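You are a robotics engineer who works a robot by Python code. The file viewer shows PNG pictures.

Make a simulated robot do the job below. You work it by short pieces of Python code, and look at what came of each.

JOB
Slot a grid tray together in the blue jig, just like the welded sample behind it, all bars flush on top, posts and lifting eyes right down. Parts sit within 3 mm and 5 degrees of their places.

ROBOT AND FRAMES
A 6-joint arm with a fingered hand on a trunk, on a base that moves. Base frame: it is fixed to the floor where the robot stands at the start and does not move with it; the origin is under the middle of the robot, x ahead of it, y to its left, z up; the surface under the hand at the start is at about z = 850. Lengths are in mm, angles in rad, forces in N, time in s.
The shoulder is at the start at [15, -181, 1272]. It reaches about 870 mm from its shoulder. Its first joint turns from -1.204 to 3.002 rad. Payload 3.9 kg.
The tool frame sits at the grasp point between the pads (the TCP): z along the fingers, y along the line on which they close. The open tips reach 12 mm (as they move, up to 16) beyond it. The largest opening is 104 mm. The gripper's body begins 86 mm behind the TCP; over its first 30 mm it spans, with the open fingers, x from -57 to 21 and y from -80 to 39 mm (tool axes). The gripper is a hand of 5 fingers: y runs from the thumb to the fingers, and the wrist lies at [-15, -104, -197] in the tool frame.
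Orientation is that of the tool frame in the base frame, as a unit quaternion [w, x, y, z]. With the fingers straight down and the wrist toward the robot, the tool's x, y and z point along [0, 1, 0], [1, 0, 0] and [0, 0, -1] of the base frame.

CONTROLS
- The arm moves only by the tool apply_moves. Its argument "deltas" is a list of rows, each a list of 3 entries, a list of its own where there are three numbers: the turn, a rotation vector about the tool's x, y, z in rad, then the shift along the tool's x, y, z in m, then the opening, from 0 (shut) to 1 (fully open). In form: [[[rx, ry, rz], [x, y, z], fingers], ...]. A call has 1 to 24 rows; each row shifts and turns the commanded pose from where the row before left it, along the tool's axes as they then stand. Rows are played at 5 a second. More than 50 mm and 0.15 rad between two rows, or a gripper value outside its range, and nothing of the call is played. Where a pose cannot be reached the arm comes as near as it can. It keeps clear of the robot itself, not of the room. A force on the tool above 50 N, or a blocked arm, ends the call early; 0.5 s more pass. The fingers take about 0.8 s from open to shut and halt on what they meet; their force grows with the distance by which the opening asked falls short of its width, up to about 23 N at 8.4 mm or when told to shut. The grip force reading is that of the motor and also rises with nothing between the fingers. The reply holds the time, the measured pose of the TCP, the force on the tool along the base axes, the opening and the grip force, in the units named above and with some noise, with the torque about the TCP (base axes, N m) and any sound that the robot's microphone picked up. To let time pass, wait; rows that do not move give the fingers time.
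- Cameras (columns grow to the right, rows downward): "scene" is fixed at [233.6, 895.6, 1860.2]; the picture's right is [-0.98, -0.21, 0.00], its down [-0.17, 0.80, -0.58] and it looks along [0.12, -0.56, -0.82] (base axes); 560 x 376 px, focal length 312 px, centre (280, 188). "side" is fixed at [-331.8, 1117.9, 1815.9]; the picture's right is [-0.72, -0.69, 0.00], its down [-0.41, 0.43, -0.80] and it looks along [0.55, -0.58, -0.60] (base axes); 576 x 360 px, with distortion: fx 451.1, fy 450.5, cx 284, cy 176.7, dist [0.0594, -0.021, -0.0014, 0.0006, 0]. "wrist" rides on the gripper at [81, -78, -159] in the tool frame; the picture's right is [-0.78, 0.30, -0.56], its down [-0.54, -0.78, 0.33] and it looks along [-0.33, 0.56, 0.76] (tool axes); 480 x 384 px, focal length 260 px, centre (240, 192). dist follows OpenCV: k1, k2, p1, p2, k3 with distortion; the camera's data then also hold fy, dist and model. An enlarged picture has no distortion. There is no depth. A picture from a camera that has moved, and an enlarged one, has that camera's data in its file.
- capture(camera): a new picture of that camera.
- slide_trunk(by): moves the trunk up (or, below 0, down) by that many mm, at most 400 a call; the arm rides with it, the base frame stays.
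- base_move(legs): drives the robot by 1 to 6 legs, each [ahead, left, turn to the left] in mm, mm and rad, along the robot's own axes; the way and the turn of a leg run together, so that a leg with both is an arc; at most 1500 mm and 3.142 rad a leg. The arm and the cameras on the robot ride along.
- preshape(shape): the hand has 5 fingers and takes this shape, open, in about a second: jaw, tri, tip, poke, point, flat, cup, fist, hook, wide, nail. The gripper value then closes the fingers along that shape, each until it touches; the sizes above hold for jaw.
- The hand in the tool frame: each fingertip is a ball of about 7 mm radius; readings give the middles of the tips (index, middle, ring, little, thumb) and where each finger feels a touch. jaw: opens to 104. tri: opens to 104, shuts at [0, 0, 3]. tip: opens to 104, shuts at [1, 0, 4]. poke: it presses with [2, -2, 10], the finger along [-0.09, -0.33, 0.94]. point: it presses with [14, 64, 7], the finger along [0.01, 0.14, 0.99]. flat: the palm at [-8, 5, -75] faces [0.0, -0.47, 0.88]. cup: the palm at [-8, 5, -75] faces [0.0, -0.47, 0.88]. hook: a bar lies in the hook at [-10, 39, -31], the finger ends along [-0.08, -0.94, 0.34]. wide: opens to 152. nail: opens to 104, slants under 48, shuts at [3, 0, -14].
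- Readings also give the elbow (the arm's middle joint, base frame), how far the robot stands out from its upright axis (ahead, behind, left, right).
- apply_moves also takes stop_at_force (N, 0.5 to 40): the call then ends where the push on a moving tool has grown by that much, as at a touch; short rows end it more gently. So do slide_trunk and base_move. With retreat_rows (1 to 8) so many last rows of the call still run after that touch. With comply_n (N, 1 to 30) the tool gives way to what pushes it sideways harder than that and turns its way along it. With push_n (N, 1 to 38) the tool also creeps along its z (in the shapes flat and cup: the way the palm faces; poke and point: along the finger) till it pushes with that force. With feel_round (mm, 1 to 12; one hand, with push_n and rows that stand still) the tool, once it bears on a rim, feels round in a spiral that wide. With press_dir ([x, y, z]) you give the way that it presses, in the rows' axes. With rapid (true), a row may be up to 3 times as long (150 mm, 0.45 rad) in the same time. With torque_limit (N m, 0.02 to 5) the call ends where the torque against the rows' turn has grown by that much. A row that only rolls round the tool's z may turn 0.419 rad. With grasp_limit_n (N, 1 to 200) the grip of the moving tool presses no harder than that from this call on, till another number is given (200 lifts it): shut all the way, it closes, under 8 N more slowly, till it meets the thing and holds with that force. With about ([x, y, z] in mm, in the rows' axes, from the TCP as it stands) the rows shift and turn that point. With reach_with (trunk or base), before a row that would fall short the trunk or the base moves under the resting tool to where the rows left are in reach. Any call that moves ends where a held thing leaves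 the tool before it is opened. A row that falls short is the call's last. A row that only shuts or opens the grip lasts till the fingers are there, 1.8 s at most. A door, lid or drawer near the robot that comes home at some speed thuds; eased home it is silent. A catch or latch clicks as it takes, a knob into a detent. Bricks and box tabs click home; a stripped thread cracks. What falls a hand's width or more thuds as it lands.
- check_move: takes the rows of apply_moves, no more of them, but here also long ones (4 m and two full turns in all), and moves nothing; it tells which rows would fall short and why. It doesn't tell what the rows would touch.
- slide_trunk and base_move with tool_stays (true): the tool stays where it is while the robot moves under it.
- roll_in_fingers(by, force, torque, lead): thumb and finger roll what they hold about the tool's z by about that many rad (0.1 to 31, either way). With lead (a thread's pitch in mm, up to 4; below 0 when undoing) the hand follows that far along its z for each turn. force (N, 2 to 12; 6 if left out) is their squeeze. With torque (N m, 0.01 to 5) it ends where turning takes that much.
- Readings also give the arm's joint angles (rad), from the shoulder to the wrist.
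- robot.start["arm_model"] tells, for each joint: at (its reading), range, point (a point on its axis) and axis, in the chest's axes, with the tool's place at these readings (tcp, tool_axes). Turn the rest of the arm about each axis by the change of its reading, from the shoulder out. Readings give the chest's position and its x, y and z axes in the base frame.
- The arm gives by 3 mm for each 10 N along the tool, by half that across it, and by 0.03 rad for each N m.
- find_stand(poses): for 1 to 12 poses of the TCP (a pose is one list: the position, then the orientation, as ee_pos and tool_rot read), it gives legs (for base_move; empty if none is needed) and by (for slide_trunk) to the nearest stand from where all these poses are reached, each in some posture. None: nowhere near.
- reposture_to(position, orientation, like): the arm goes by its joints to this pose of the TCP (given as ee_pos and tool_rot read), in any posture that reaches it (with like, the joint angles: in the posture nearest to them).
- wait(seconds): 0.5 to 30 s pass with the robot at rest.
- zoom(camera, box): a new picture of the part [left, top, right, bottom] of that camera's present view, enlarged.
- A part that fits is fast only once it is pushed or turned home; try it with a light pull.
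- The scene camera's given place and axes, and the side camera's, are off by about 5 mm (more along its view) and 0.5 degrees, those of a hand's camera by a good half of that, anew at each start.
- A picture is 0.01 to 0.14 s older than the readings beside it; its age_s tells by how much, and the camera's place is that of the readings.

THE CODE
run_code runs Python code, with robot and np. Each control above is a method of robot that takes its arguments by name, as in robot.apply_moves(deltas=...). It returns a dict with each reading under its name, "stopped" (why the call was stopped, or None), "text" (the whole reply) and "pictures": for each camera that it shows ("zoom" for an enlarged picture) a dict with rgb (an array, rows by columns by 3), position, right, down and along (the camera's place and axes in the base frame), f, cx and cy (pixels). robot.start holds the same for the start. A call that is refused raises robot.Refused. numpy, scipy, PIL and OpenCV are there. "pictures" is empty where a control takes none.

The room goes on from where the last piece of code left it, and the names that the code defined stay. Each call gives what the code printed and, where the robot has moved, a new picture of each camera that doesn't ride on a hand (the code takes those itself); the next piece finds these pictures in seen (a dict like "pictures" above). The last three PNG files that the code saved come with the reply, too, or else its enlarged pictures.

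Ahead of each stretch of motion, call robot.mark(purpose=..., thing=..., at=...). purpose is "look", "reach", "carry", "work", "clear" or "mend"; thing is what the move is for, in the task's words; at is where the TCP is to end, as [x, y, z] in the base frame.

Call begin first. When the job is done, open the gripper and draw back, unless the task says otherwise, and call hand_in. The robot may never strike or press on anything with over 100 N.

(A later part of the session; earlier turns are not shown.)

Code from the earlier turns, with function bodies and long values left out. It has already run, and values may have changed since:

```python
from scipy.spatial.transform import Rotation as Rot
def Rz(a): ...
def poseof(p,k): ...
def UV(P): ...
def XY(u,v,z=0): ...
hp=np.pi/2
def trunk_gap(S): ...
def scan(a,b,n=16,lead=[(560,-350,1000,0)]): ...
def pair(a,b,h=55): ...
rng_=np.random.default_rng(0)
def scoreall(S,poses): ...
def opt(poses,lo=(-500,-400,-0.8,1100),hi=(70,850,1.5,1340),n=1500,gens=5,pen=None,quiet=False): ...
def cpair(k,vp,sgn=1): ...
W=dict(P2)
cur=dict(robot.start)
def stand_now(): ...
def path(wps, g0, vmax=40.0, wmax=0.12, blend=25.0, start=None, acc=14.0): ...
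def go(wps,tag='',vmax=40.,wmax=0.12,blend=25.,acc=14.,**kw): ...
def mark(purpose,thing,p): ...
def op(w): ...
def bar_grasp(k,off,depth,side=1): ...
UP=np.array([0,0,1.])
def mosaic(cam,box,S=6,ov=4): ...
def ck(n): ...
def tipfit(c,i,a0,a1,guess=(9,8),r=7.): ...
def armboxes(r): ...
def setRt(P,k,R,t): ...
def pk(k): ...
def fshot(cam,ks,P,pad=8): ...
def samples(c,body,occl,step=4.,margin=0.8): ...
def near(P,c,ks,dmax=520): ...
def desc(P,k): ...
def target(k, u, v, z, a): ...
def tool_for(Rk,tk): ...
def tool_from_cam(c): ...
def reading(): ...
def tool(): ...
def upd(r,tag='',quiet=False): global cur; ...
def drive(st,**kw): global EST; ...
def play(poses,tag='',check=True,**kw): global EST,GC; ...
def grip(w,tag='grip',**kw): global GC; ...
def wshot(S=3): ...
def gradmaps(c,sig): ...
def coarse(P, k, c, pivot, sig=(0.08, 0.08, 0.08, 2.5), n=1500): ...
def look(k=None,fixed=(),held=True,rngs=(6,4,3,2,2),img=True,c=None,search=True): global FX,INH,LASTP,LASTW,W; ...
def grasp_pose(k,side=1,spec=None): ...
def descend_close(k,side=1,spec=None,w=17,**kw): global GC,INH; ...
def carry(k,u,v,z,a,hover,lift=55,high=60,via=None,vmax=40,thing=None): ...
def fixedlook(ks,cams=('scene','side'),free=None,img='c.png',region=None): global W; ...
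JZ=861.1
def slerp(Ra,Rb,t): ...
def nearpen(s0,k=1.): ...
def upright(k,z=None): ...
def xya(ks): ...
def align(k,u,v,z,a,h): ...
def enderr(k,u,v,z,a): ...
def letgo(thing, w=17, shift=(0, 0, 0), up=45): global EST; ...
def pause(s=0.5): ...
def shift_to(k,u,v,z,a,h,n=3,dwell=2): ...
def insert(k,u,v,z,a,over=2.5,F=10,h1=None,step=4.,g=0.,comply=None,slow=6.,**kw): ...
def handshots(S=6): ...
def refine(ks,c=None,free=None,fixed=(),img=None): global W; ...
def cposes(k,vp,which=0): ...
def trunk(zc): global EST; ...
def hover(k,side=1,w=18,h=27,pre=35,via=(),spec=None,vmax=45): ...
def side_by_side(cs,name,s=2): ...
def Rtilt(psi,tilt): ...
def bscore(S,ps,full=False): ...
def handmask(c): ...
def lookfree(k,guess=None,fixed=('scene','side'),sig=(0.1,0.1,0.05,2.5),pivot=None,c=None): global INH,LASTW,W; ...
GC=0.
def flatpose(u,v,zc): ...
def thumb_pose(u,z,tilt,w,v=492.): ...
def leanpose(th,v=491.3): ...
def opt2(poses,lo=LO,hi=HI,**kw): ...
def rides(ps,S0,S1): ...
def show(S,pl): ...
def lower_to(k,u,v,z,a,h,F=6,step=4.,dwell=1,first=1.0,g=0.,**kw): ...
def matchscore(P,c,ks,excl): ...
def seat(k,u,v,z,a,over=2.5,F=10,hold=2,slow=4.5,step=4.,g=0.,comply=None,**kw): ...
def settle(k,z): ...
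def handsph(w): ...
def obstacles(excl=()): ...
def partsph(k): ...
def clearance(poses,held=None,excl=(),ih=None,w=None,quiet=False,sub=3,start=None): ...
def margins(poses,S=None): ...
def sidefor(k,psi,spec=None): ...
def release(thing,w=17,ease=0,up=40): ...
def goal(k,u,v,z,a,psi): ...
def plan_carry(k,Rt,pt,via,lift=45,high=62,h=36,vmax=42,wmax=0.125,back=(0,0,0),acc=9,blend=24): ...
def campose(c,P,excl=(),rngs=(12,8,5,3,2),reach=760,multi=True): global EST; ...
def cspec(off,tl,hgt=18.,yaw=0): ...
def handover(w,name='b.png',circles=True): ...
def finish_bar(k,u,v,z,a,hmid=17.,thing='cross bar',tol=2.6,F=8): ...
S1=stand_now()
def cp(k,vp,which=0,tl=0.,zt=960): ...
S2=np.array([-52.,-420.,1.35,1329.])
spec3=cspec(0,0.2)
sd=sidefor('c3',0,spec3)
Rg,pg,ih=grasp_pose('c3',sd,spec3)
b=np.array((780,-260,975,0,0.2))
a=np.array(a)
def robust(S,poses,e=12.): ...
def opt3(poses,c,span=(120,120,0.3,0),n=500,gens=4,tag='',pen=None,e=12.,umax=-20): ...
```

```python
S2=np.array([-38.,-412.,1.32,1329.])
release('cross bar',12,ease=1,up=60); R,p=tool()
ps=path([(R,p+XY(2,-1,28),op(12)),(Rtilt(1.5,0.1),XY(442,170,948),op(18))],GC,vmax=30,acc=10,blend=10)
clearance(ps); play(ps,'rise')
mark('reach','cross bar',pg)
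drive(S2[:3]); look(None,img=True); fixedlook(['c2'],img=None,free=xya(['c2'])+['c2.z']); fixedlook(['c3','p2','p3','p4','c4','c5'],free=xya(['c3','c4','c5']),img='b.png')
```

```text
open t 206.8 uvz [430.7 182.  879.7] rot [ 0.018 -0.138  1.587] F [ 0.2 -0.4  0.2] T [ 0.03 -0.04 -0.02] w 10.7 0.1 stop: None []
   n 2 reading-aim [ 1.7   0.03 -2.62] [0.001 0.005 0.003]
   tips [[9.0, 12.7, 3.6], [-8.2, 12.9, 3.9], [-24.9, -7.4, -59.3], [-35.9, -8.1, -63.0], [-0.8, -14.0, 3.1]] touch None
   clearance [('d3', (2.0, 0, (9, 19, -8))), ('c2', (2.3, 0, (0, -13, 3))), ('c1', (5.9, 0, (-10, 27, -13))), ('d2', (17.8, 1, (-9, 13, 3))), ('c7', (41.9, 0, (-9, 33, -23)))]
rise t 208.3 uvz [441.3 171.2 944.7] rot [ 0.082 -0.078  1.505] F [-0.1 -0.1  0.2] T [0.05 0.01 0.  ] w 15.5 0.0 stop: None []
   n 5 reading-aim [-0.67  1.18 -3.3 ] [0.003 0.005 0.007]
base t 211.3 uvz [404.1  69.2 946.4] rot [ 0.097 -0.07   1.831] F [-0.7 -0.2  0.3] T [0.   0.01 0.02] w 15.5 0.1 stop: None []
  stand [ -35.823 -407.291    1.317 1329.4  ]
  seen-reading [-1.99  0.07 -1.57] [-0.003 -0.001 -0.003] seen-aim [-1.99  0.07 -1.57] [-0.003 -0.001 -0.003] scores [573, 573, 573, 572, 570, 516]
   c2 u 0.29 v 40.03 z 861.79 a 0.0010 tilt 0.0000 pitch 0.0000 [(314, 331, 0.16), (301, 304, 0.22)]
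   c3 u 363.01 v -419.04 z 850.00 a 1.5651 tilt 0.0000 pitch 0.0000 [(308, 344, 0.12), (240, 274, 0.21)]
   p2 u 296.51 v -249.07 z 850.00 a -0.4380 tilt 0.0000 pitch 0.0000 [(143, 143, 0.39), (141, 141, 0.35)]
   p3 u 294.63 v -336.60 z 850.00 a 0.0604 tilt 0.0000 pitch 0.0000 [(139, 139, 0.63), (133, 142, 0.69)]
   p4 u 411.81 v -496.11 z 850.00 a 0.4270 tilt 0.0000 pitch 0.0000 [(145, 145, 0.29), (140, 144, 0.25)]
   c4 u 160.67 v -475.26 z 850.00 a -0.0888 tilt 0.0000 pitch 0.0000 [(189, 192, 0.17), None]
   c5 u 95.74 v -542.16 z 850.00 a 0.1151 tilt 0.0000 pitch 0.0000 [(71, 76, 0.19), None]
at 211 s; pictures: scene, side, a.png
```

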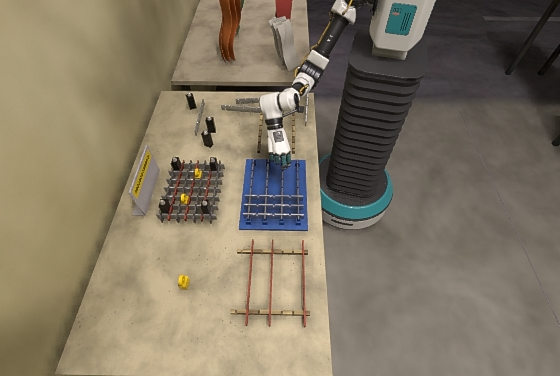

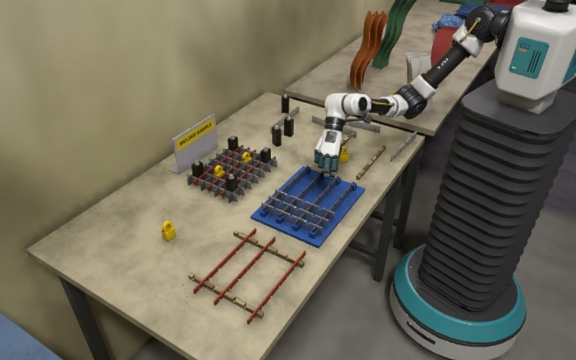

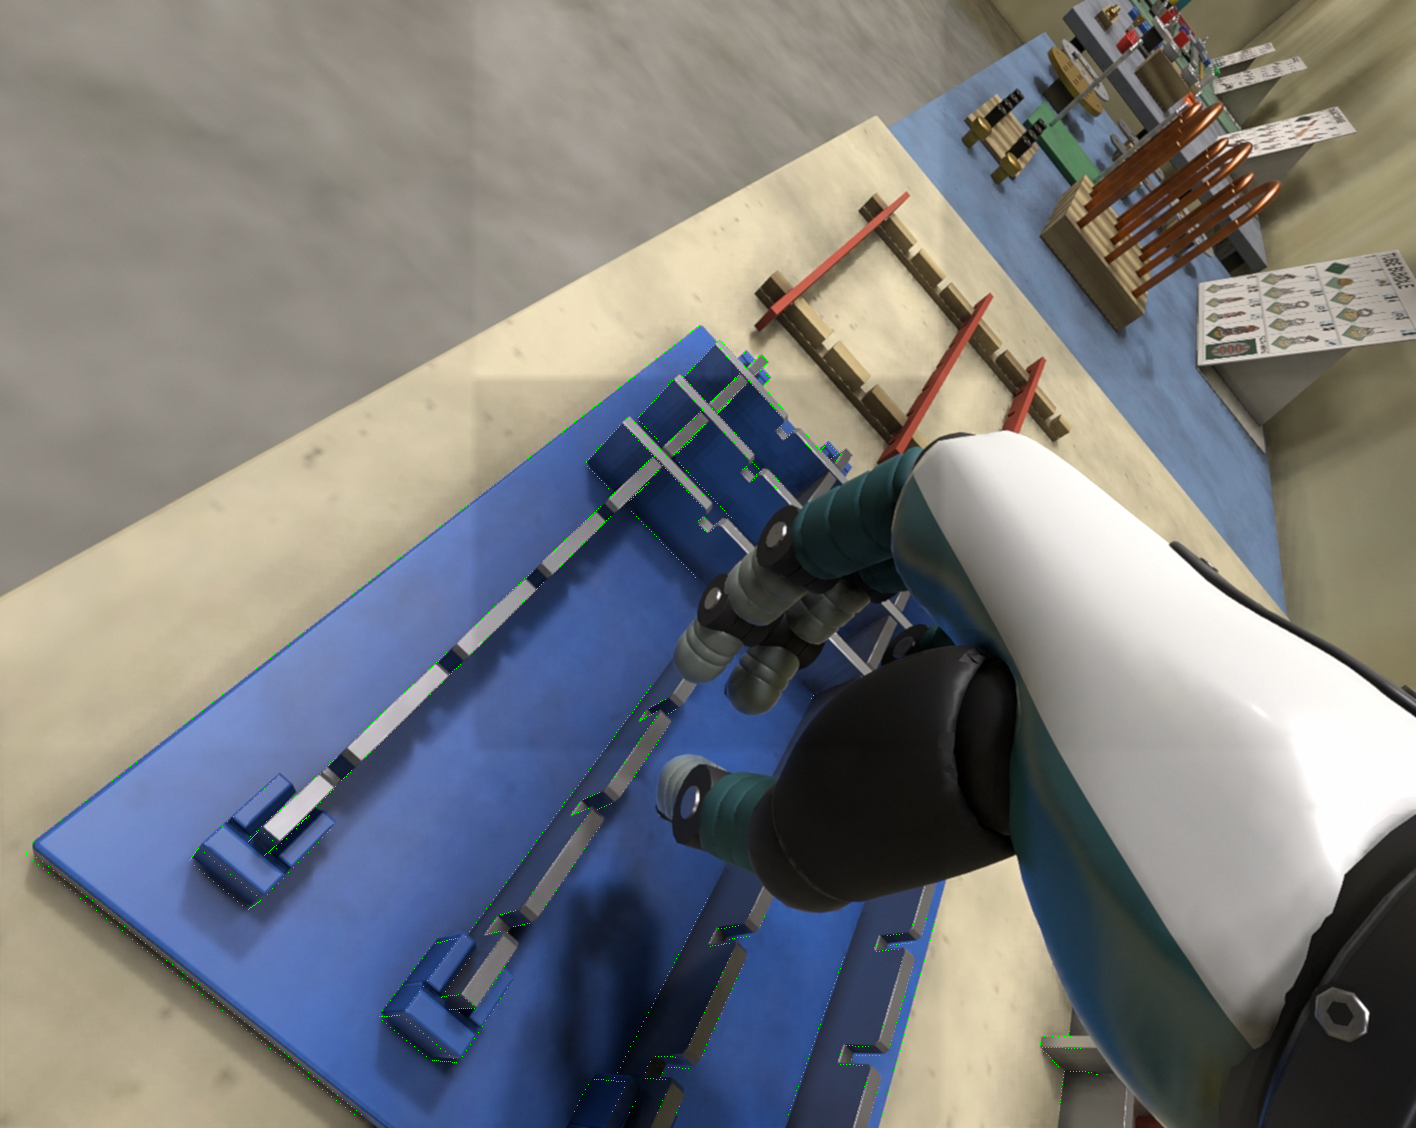

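```python
spec3=cspec(0,0.15); sd=sidefor('c3',0,spec3); Rg,pg,ih=grasp_pose('c3',sd,spec3); R,p=tool()
print(margins([(Rg,pg,0)])); clearance([(Rg,pg,op(17)),(Rg,pg,op(2))],excl=['c3'],start=(Rg,pg+UP*70,op(18)),sub=8)
ps=path([(slerp(R,Rg,0.3),XY(510,-5,968),op(18)),(slerp(R,Rg,0.85),XY(735,-215,970),op(18)),(Rg,pg+UP*72+XY(-4,0,0),op(18)),(Rg,pg+UP*30,op(18))],GC,vmax=45,wmax=0.14,acc=10,blend=22)
print(len(ps),margins(ps)); cl=clearance(ps); assert cl[0][1][0]>8
mark('reach','cross bar',pg)
play(ps+[ps[-1]],'hover'); print(cur['fingertips'])
look(None); refine(['c3'],img='a.png',fixed=('scene',))
```

```text
[0.45]
   clearance [('p4', (22.9, 1, (-45, 24, -56))), ('p3', (48.7, 0, (5, -37, -79))), ('c4', (70.3, 1, (-40, -60, -104))), ('p2', (85.8, 1, (81, -78, -159))), ('c5', (117.5, 1, (-40, -60, -104)))]
19 [0.27, 0.27, 0.26, 0.27, 0.29, 0.32, 0.38, 0.46, 0.56, 0.54, 0.44, 0.37, 0.33, 0.34, 0.41, 0.45, 0.48, 0.49, 0.49]
   clearance [('c3', (11.9, 18, (0, -17, 6))), ('p3', (20.0, 13, (0, -17, 6))), ('p4', (34.6, 18, (-45, 24, -56))), ('d3', (39.3, 0, (0, -17, 6))), ('p2', (48.9, 11, (9, 17, 6)))]
hover t 215.9 uvz [ 801.4 -277.1  901.1] rot [ 0.    -0.148 -0.003] F [0.5 0.3 0.6] T [0.02 0.01 0.01] w 15.6 0.1 stop: None []
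   n 20 reading-aim [ 1.99  0.78 -0.24] [0.    0.001 0.003]
[[8.8, 16.3, 3.9], [-7.7, 16.8, 3.9], [-24.5, -7.3, -54.7], [-36.5, -8.5, -62.1], [0.0, -16.1, 3.2]]
  seen-reading [-0.92 -1.39 -0.61] [ 0.001  0.006 -0.002] seen-aim [ 1.07 -0.61 -0.85] [0.002 0.007 0.001] scores [108, 107, 104, 102, 83, 82]
   c3 u 362.99 v -419.02 z 850.00 a 1.5649 tilt 0.0000 pitch 0.0000 [(163, 164, 0.16), (144, 150, 0.14)]
at 216 s; pictures: scene, side, a.png
```

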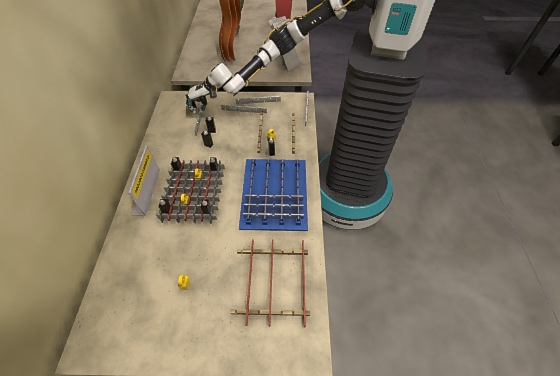

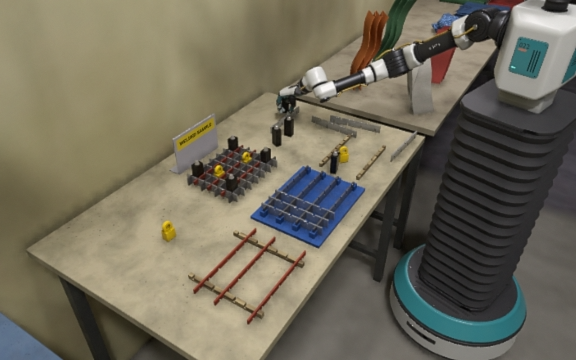

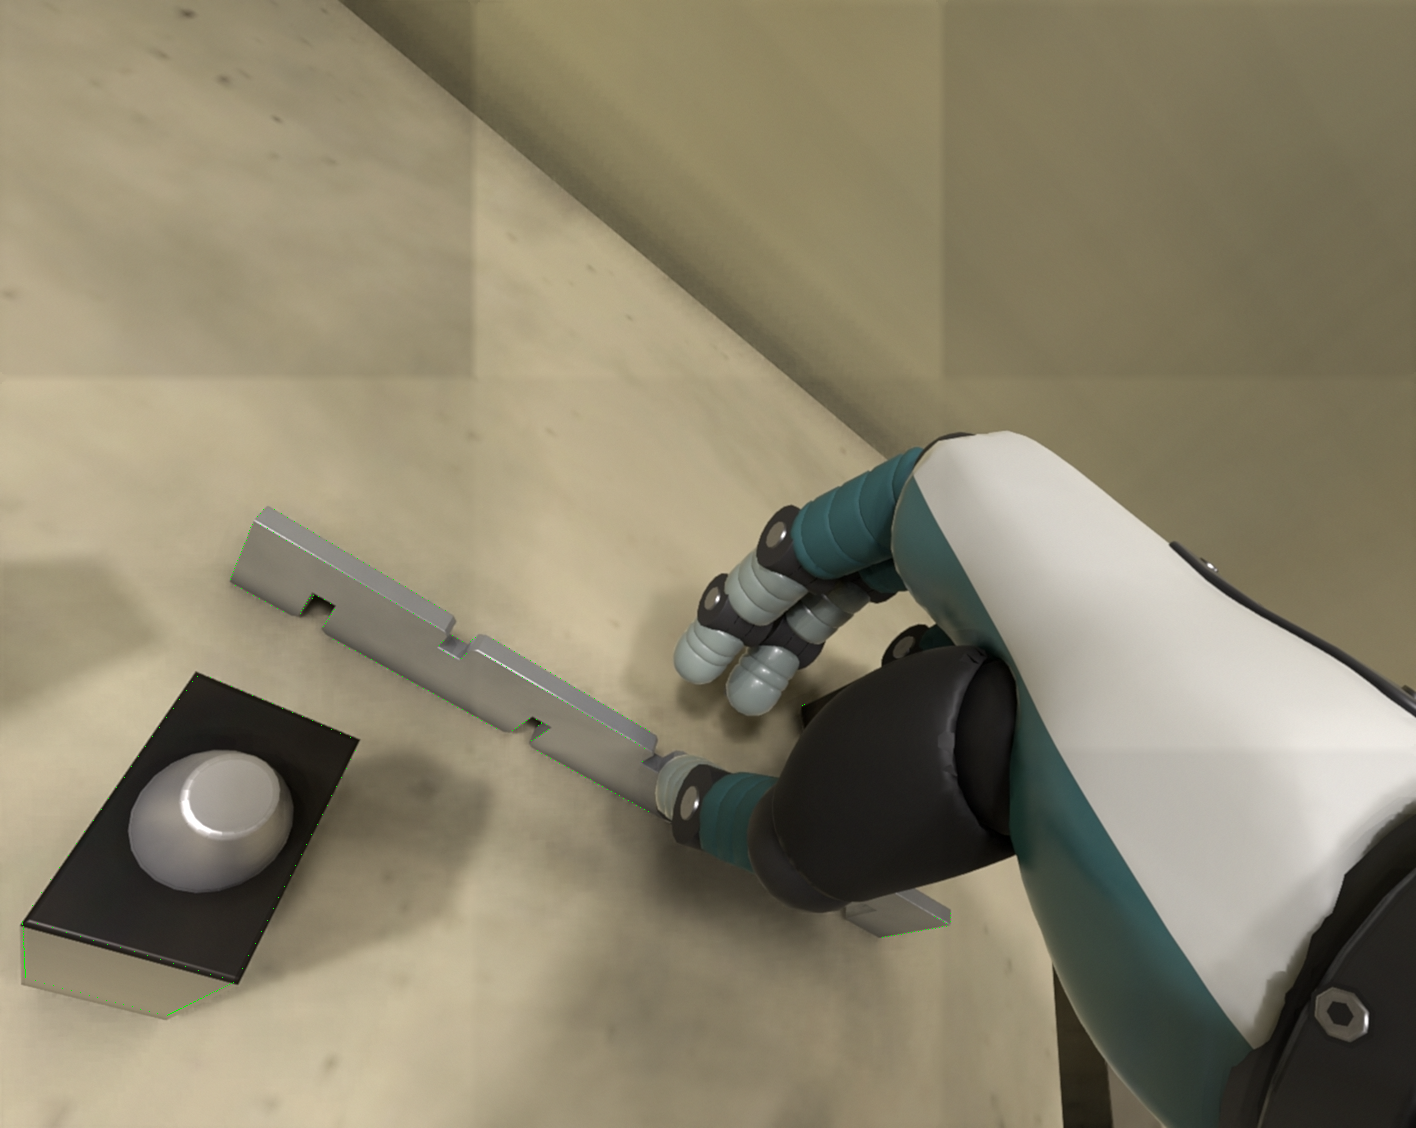

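```python
descend_close('c3',sd,spec=spec3,w=17,grasp_limit_n=13)
look('c3',fixed=('scene',))
Rt,pt=goal('c3',0,0.2,JZ,0,hp); R,p=tool()
ps=path([(R,p+XY(-2,0,70),0),(slerp(R,Rt,0.03),XY(785,-262,985),0),(slerp(R,Rt,0.55),XY(590,-30,985),0),(Rt,pt+UP*70+XY(10,-8,0),0),(Rt,pt+UP*39,0)],0,vmax=44,wmax=0.13,acc=10,blend=22)
print(len(ps),margins(ps)); cl=clearance(ps,held='c3',w=4)
```

```text
grasp t 218.3 uvz [ 802.1 -275.7  872.2] rot [-0.    -0.154 -0.003] F [-0.1  0.1  0.4] T [ 0.02  0.01 -0.04] w 0.0 13.1 stop: None []
   n 7 reading-aim [2.69 2.16 0.86] [-0.    -0.005  0.003]
   tips [[8.9, 6.9, 5.1], [-9.1, 7.7, 4.3], [-24.8, -7.0, -56.4], [-35.8, -8.6, -62.9], [-0.2, -7.9, 2.2]] touch [[10.0, 2.5, 3.9], [-9.1, 2.9, 2.4], None, None, [0.4, -2.3, 3.4]]
  seen-reading [-1.52 -3.18 -1.66] [ 0.001  0.002 -0.015] seen-aim [ 1.17 -1.03 -0.79] [ 0.    -0.003 -0.012] scores [40, 40, 40, 21, 19, 15]
  wrist: c3 u 364.04 v -419.99 z 849.22 a 1.5651 tilt -0.0088 pitch 0.0001 [(159, 161, 0.12)]
  all:   c3 u 363.97 v -419.99 z 849.34 a 1.5663 tilt -0.0095 pitch -0.0014 [(162, 163, 0.13), (142, 154, 0.3)]
  in hand [ 0.05 -3.39 20.92] up [-0.001  0.141 -0.99 ] along [ 1.    -0.013 -0.003]
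20 [0.46, 0.49, 0.48, 0.41, 0.31, 0.33, 0.4, 0.49, 0.6, 0.51, 0.43, 0.37, 0.33, 0.31, 0.32, 0.35, 0.39, 0.39, 0.38, 0.37]
   clearance [('d1', (9.0, 19, 'part')), ('d2', (9.0, 19, 'part')), ('d3', (9.0, 19, 'part')), ('d4', (9.0, 19, 'part')), ('p4', (22.0, 0, (-45, 24, -56)))]
at 218 s; pictures: scene, side, a.png, b.png
```

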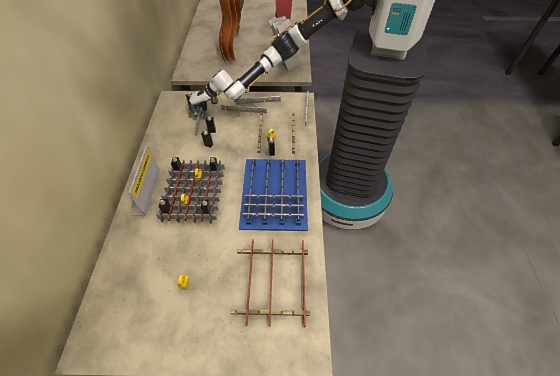

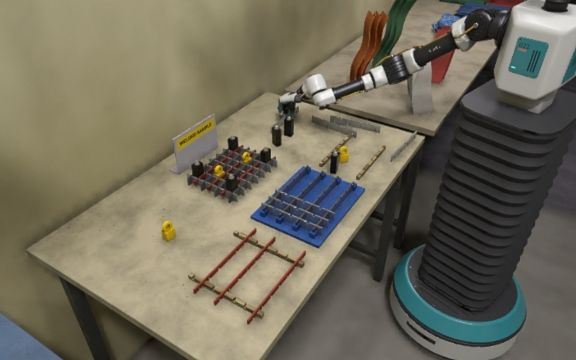

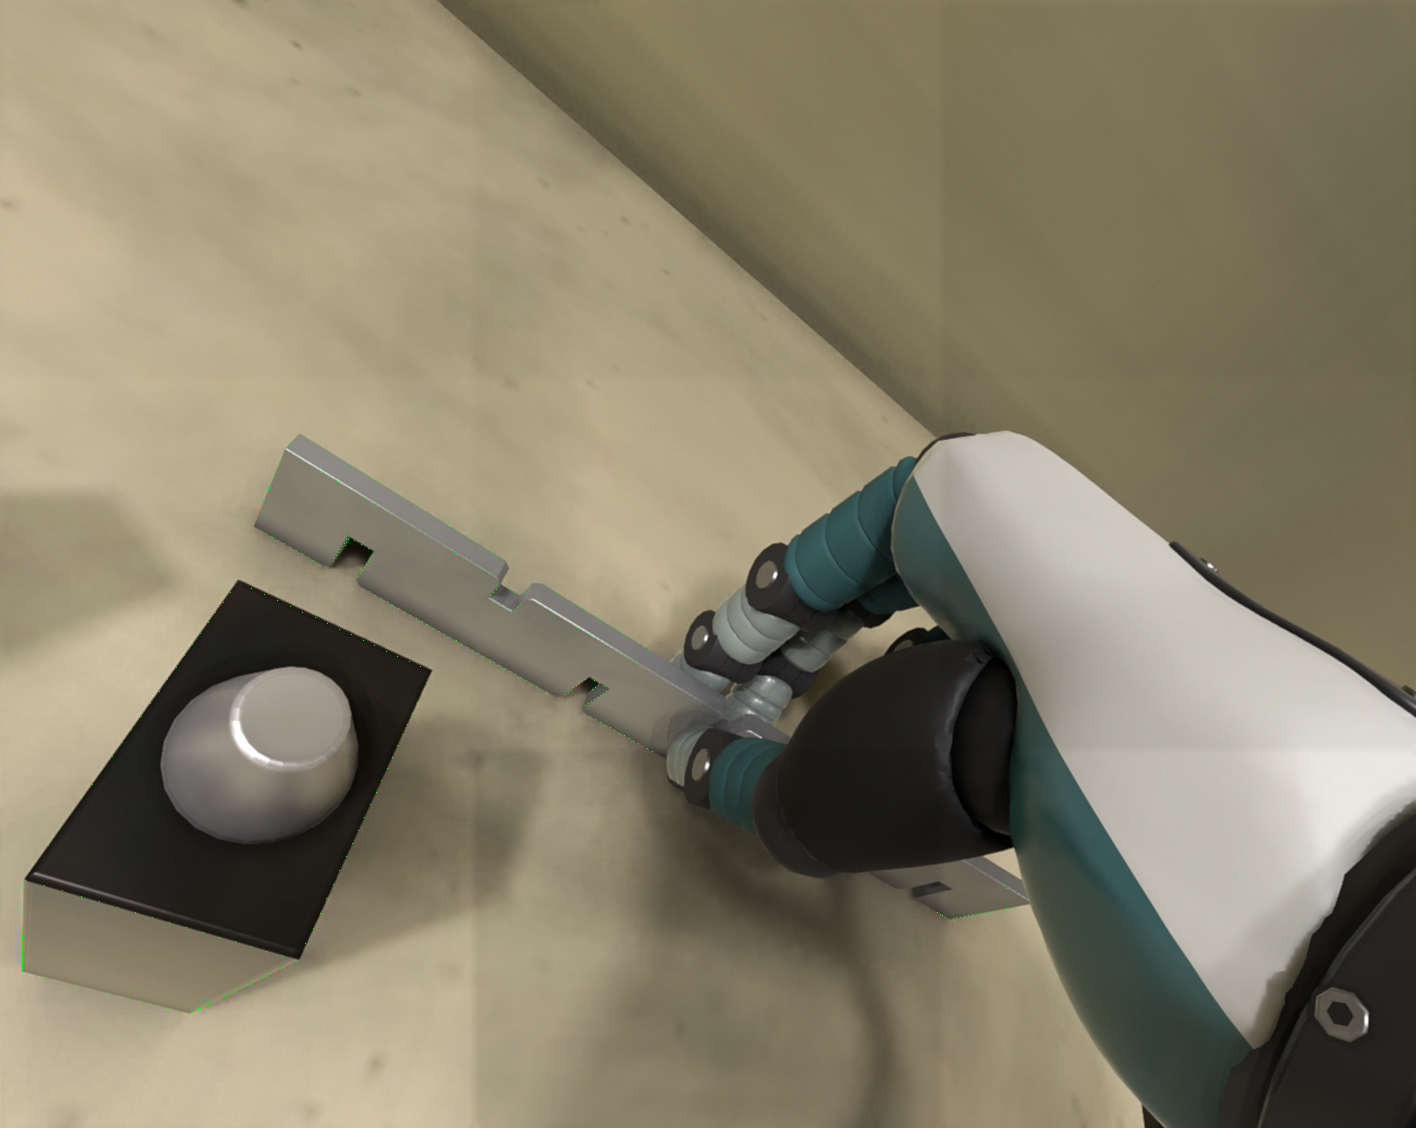

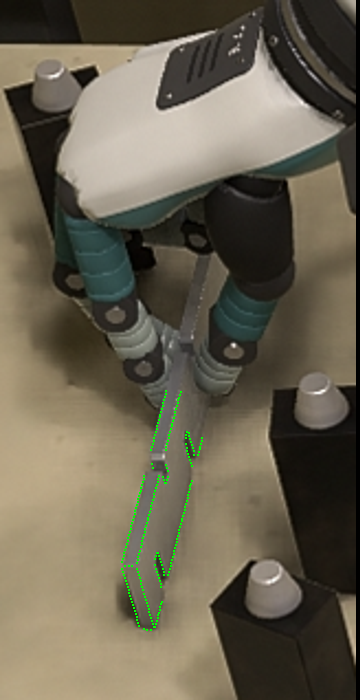

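```python
EST=(Rg,pg+XY(1,0.5,0)); R,p=tool()
ps=path([(R,p+XY(-2,0,70),0),(slerp(R,Rt,0.03),XY(785,-262,985),0),(slerp(R,Rt,0.55),XY(590,-30,985),0),(Rt,pt+UP*70+XY(10,-8,0),0),(Rt,pt+UP*41,0)],0,vmax=44,wmax=0.13,acc=9,blend=22)
mark('carry','cross bar',pt)
play(ps+[ps[-1]],'carry'); print(cur['fingertips'])
look('c3',fixed=('scene','side')); E=enderr('c3',0,0.2,JZ,0)
```

```text
carry t 222.9 uvz [434.7 143.5 921.8] rot [ 0.109 -0.118  1.558] F [ 0.2  0.3 -2.8] T [ 0.01 -0.   -0.02] w 0.0 12.9 stop: None []
   n 22 reading-aim [-1.77  1.75 -1.49] [ 0.002 -0.004  0.003]
[[9.6, 4.1, 4.4], [-8.0, 7.6, 3.9], [-25.4, -5.3, -64.0], [-36.7, -6.5, -70.5], [-1.5, -9.1, 2.2]]
  seen-reading [-0.76 -0.05 -0.72] [-0.002 -0.001 -0.003] seen-aim [-2.52  1.71 -2.22] [ 0.    -0.005  0.001] scores [1032, 1032, 1031, 1031, 1030, 1029]
  wrist: c3 u -2.55 v 3.08 z 899.59 a 0.2262 tilt -0.0945 pitch -0.0224 [(143, 157, 0.27)]
  all:   c3 u -2.48 v 2.62 z 900.28 a 0.2259 tilt -0.0929 pitch -0.0244 [(142, 154, 0.32), (228, 246, 0.27), (244, 251, 0.32)]
  in hand [ 0.12 -2.63 20.63] up [-0.052  0.058 -0.997] along [ 0.971 -0.231 -0.064]
   end errors [[-4.82, 22.68, 36.98], [-0.15, -17.83, 41.37]]
at 223 s; pictures: scene, side, a.png, b.png
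```

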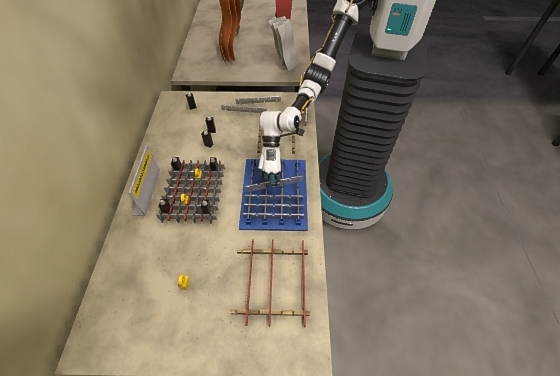

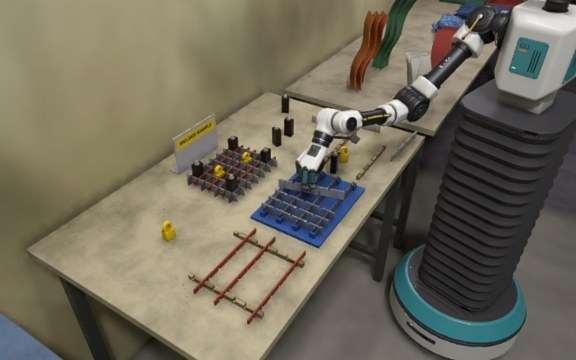

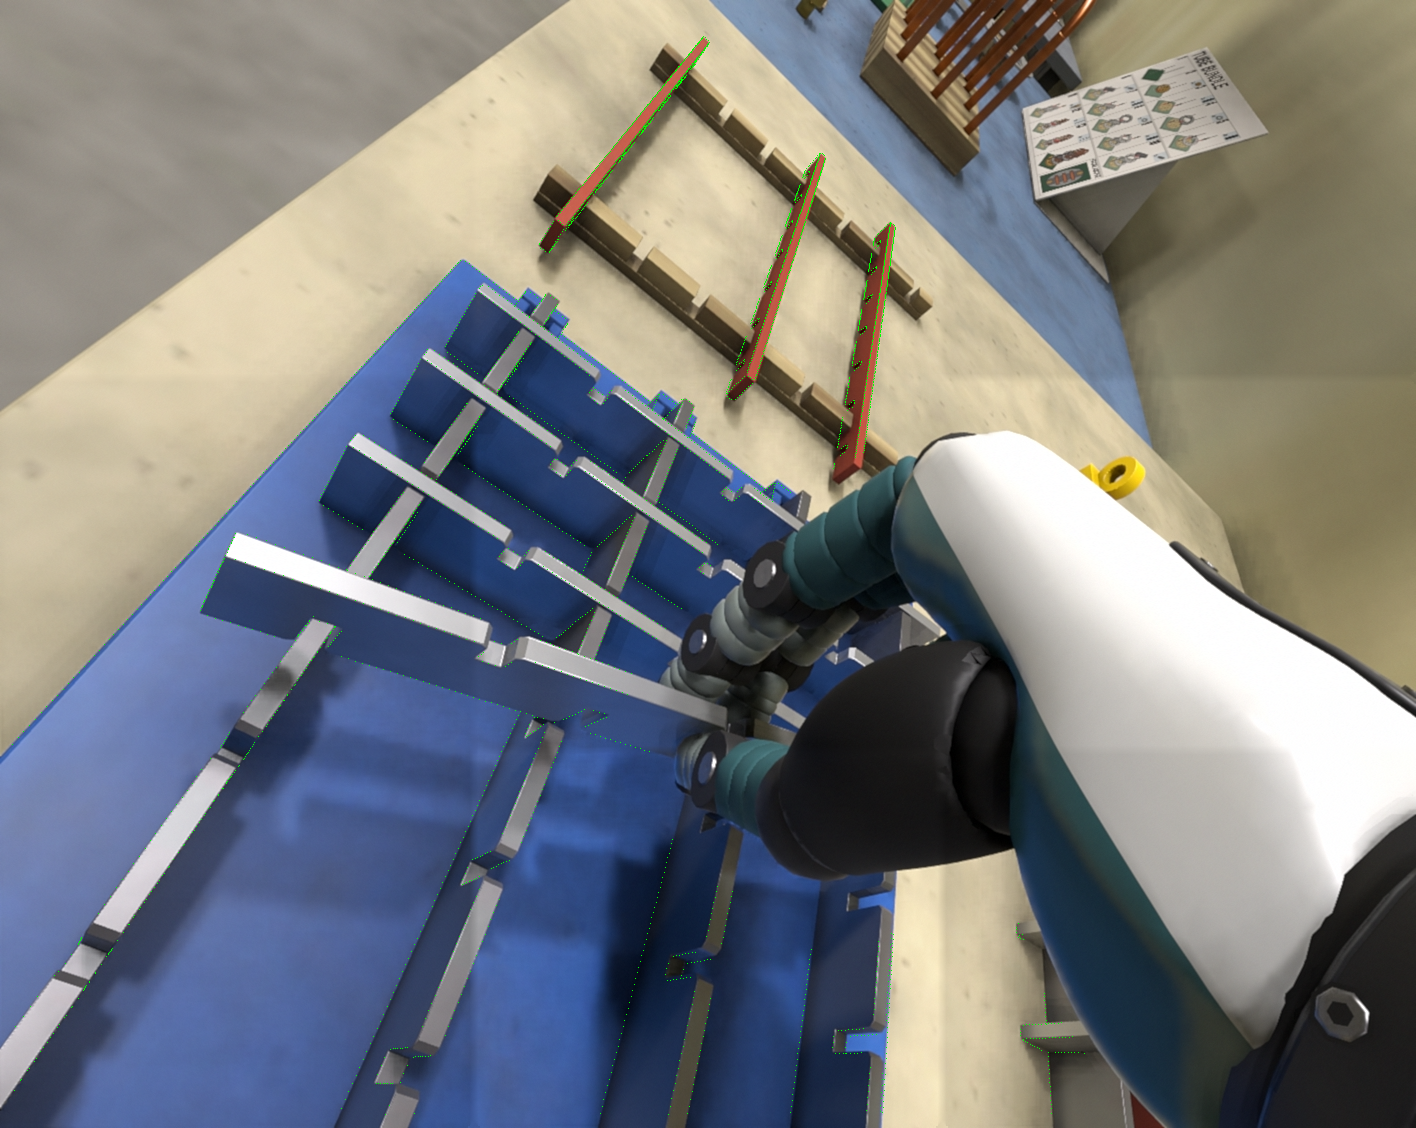

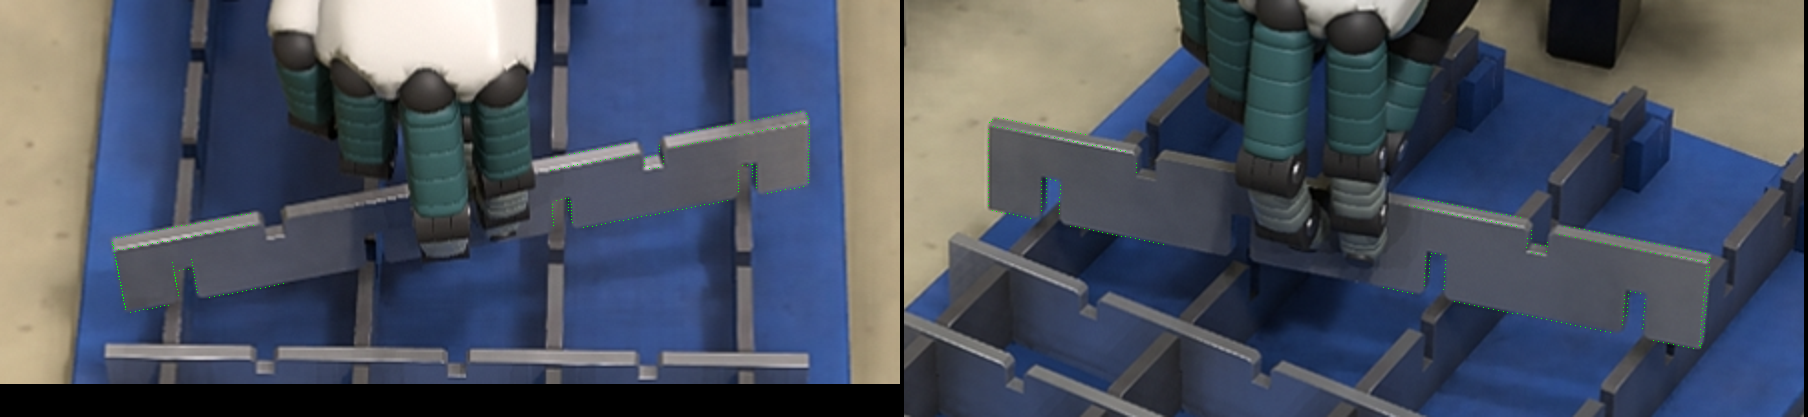

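```python
Rt,pt=tool_for(*target('c3',0,0.2,JZ,0)); clearance([(Rt,pt,0)],excl=['c3'],w=2,start=(Rt,pt+UP*20,0)); print(margins([(Rt,pt,0),(Rt,pt+UP*30,0)]))
shift_to('c3',0,0.2,JZ,0,33.5,n=6,dwell=2)
look('c3',fixed=('scene','side')); E=enderr('c3',0,0.2,JZ,0)
```

```text
clearance [('d2', (6.3, 0, (-10, 24, -13))), ('c2', (7.4, 0, (-10, 24, -13))), ('d3', (11.5, 0, (3, -18, -20))), ('c1', (42.7, 0, (-9, 36, -34))), ('d1', (57.0, 0, (-45, 24, -56)))]
[0.31, 0.32]
align t 224.6 uvz [437.7 143.2 915.6] rot [-0.01  -0.086  1.339] F [ 0.2  0.7 -1.7] T [-0.03  0.05  0.01] w 0.0 13.0 stop: None []
   n 8 reading-aim [1.84 0.15 0.27] [-0.002 -0.005  0.004]
   tips [[8.9, 4.8, 4.4], [-9.7, 8.0, 3.7], [-25.4, -5.3, -64.0], [-36.7, -6.5, -70.5], [-1.3, -8.2, 2.1]]
  seen-reading [-1.34 -0.86 -1.12] [-0.003 -0.002 -0.004] seen-aim [ 0.5  -0.71 -0.85] [-0.005 -0.007  0.   ] scores [977, 976, 976, 976, 976, 972]
  wrist: c3 u 1.05 v 0.25 z 892.77 a -0.0787 tilt -0.0012 pitch 0.0256 [(143, 150, 0.24)]
  all:   c3 u 0.92 v -0.02 z 893.38 a -0.0763 tilt -0.0009 pitch 0.0200 [(139, 146, 0.35), (216, 224, 0.28), (212, 216, 0.21)]
  in hand [ 0.01 -2.02 21.06] up [-0.04   0.05  -0.998] along [ 0.987 -0.157 -0.047]
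   end errors [[0.64, -7.09, 34.07], [1.2, 6.64, 30.48]]
at 225 s; pictures: scene, side, a.png, b.png
```

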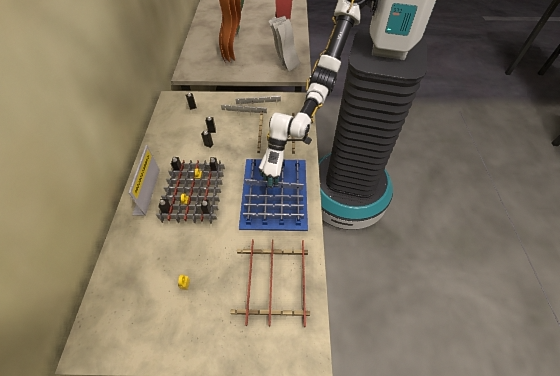

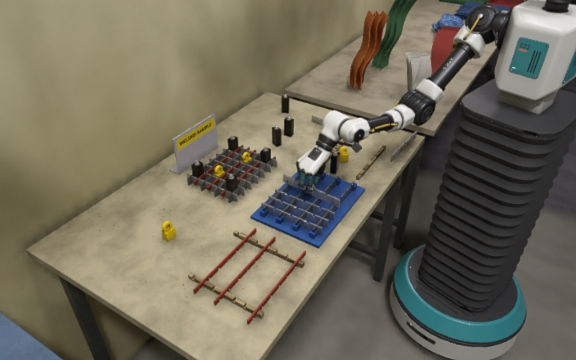

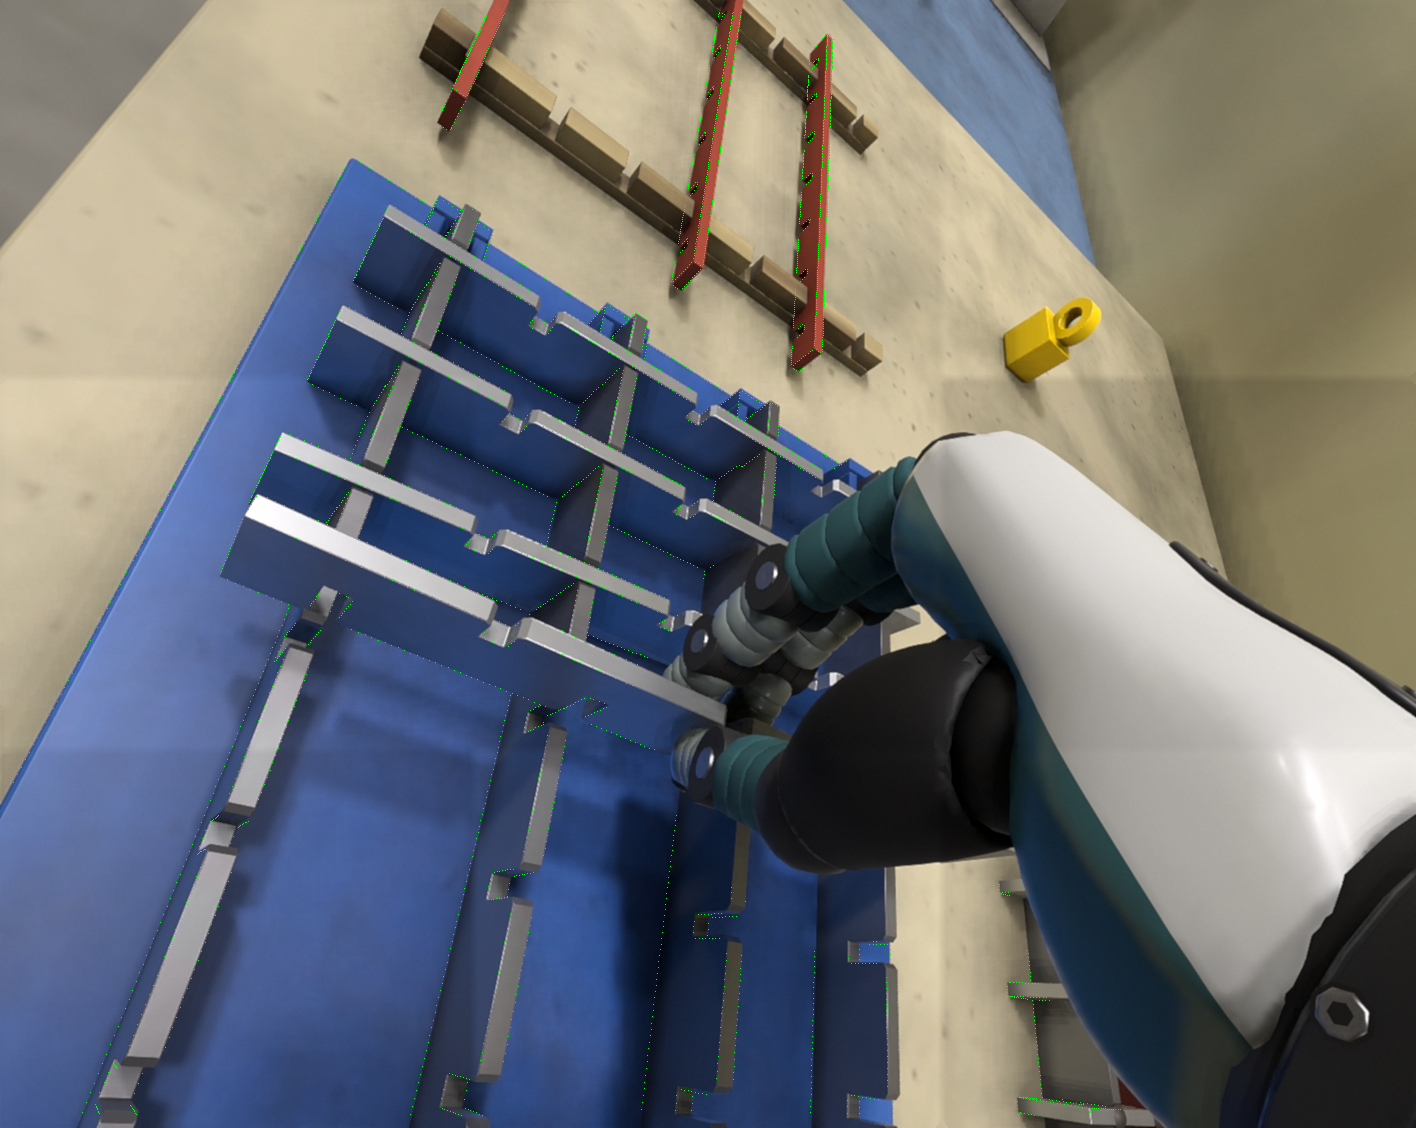

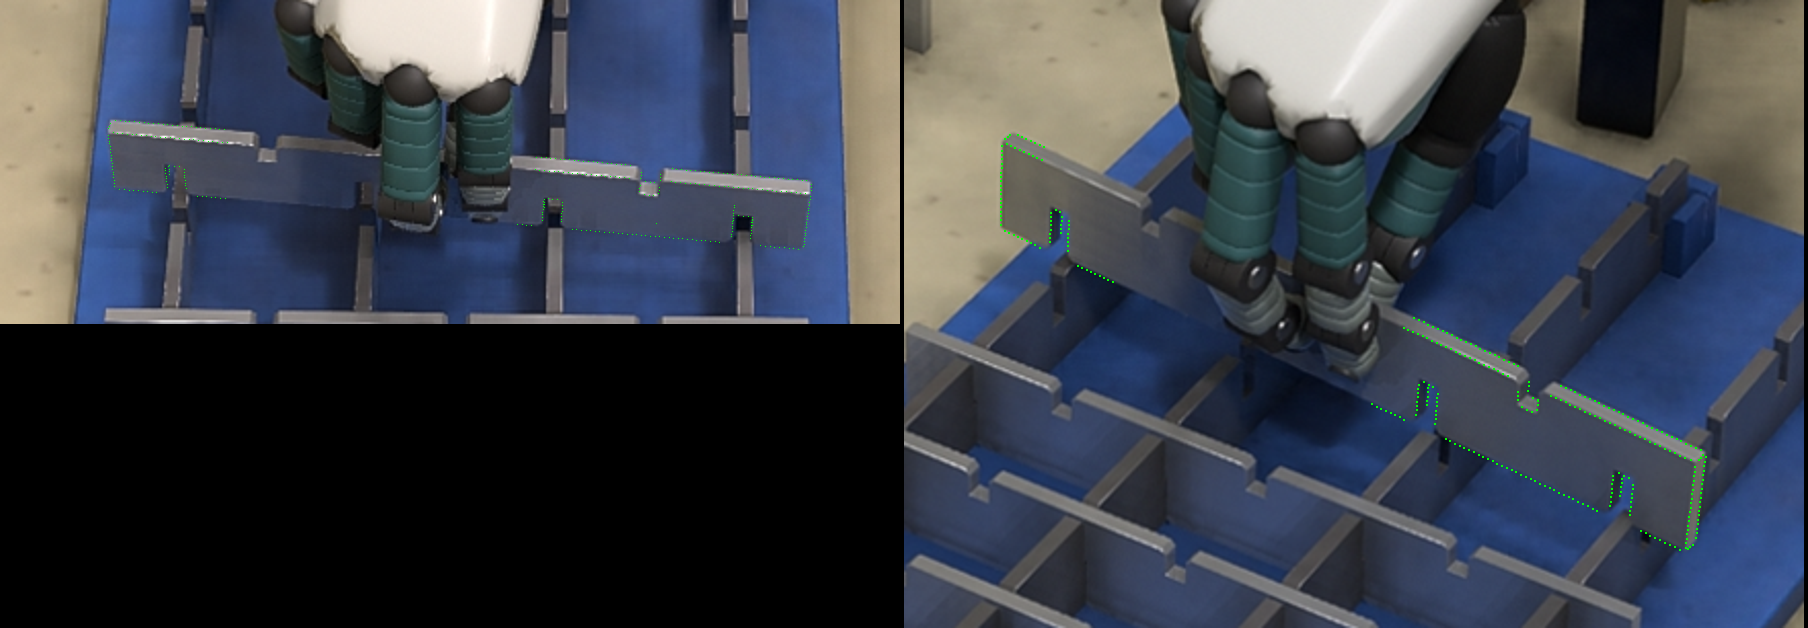

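```python
def square(k,u,v,z,a,h,gain=0.8,n=5,dwell=2):
    Rk,tk=target(k,u,v,z,a); R0,_=poseof(W,k); e=Rot.from_matrix(R0@Rk.T).as_rotvec()[2]
    Rt,pt=tool_for(Rz((1-gain)*e)@Rk,tk); R,p=tool(); pe=pt+UP*h
    ts=[0.5-0.5*np.cos(np.pi*(i+1)/n) for i in range(n)]
    play([(slerp(R,Rt,t),p+(pe-p)*t,0.) for t in ts]+[(Rt,pe,0.)]*dwell,'align'); print('   tips',cur['fingertips'])
square('c3',0,0.2,JZ,0,32.,gain=0.8)
look('c3',fixed=('scene','side')); E=enderr('c3',0,0.2,JZ,0)
```

```text
align t 226.1 uvz [435.1 142.5 916.7] rot [ 0.009 -0.069  1.394] F [ 0.  -0.3 -2.8] T [-0.    0.03  0.01] w 0.0 13.4 stop: None []
   n 7 reading-aim [-0.66  0.06  2.48] [ 0.004  0.005 -0.003]
   tips [[8.9, 4.8, 4.4], [-8.6, 7.5, 3.7], [-25.4, -5.3, -64.0], [-36.7, -6.5, -70.5], [-0.5, -8.1, 2.5]]
  seen-reading [-0.22 -0.63 -2.  ] [ 0.    -0.002 -0.001] seen-aim [-0.89 -0.57  0.48] [ 0.005  0.003 -0.004] scores [967, 967, 967, 966, 959, 951]
  wrist: c3 u -0.53 v 0.09 z 892.86 a -0.0733 tilt -0.0049 pitch 0.0350 [(137, 151, 0.23)]
  all:   c3 u -0.61 v -0.27 z 893.49 a -0.0717 tilt -0.0039 pitch 0.0302 [(138, 153, 0.36), (221, 226, 0.25), (211, 213, 0.27)]
  in hand [-0.33 -1.96 21.16] up [-0.007  0.047 -0.999] along [ 0.994 -0.106 -0.012]
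   end errors [[-0.88, -6.91, 35.11], [-0.33, 5.98, 29.68]]
at 226 s; pictures: scene, side, a.png, b.png
```

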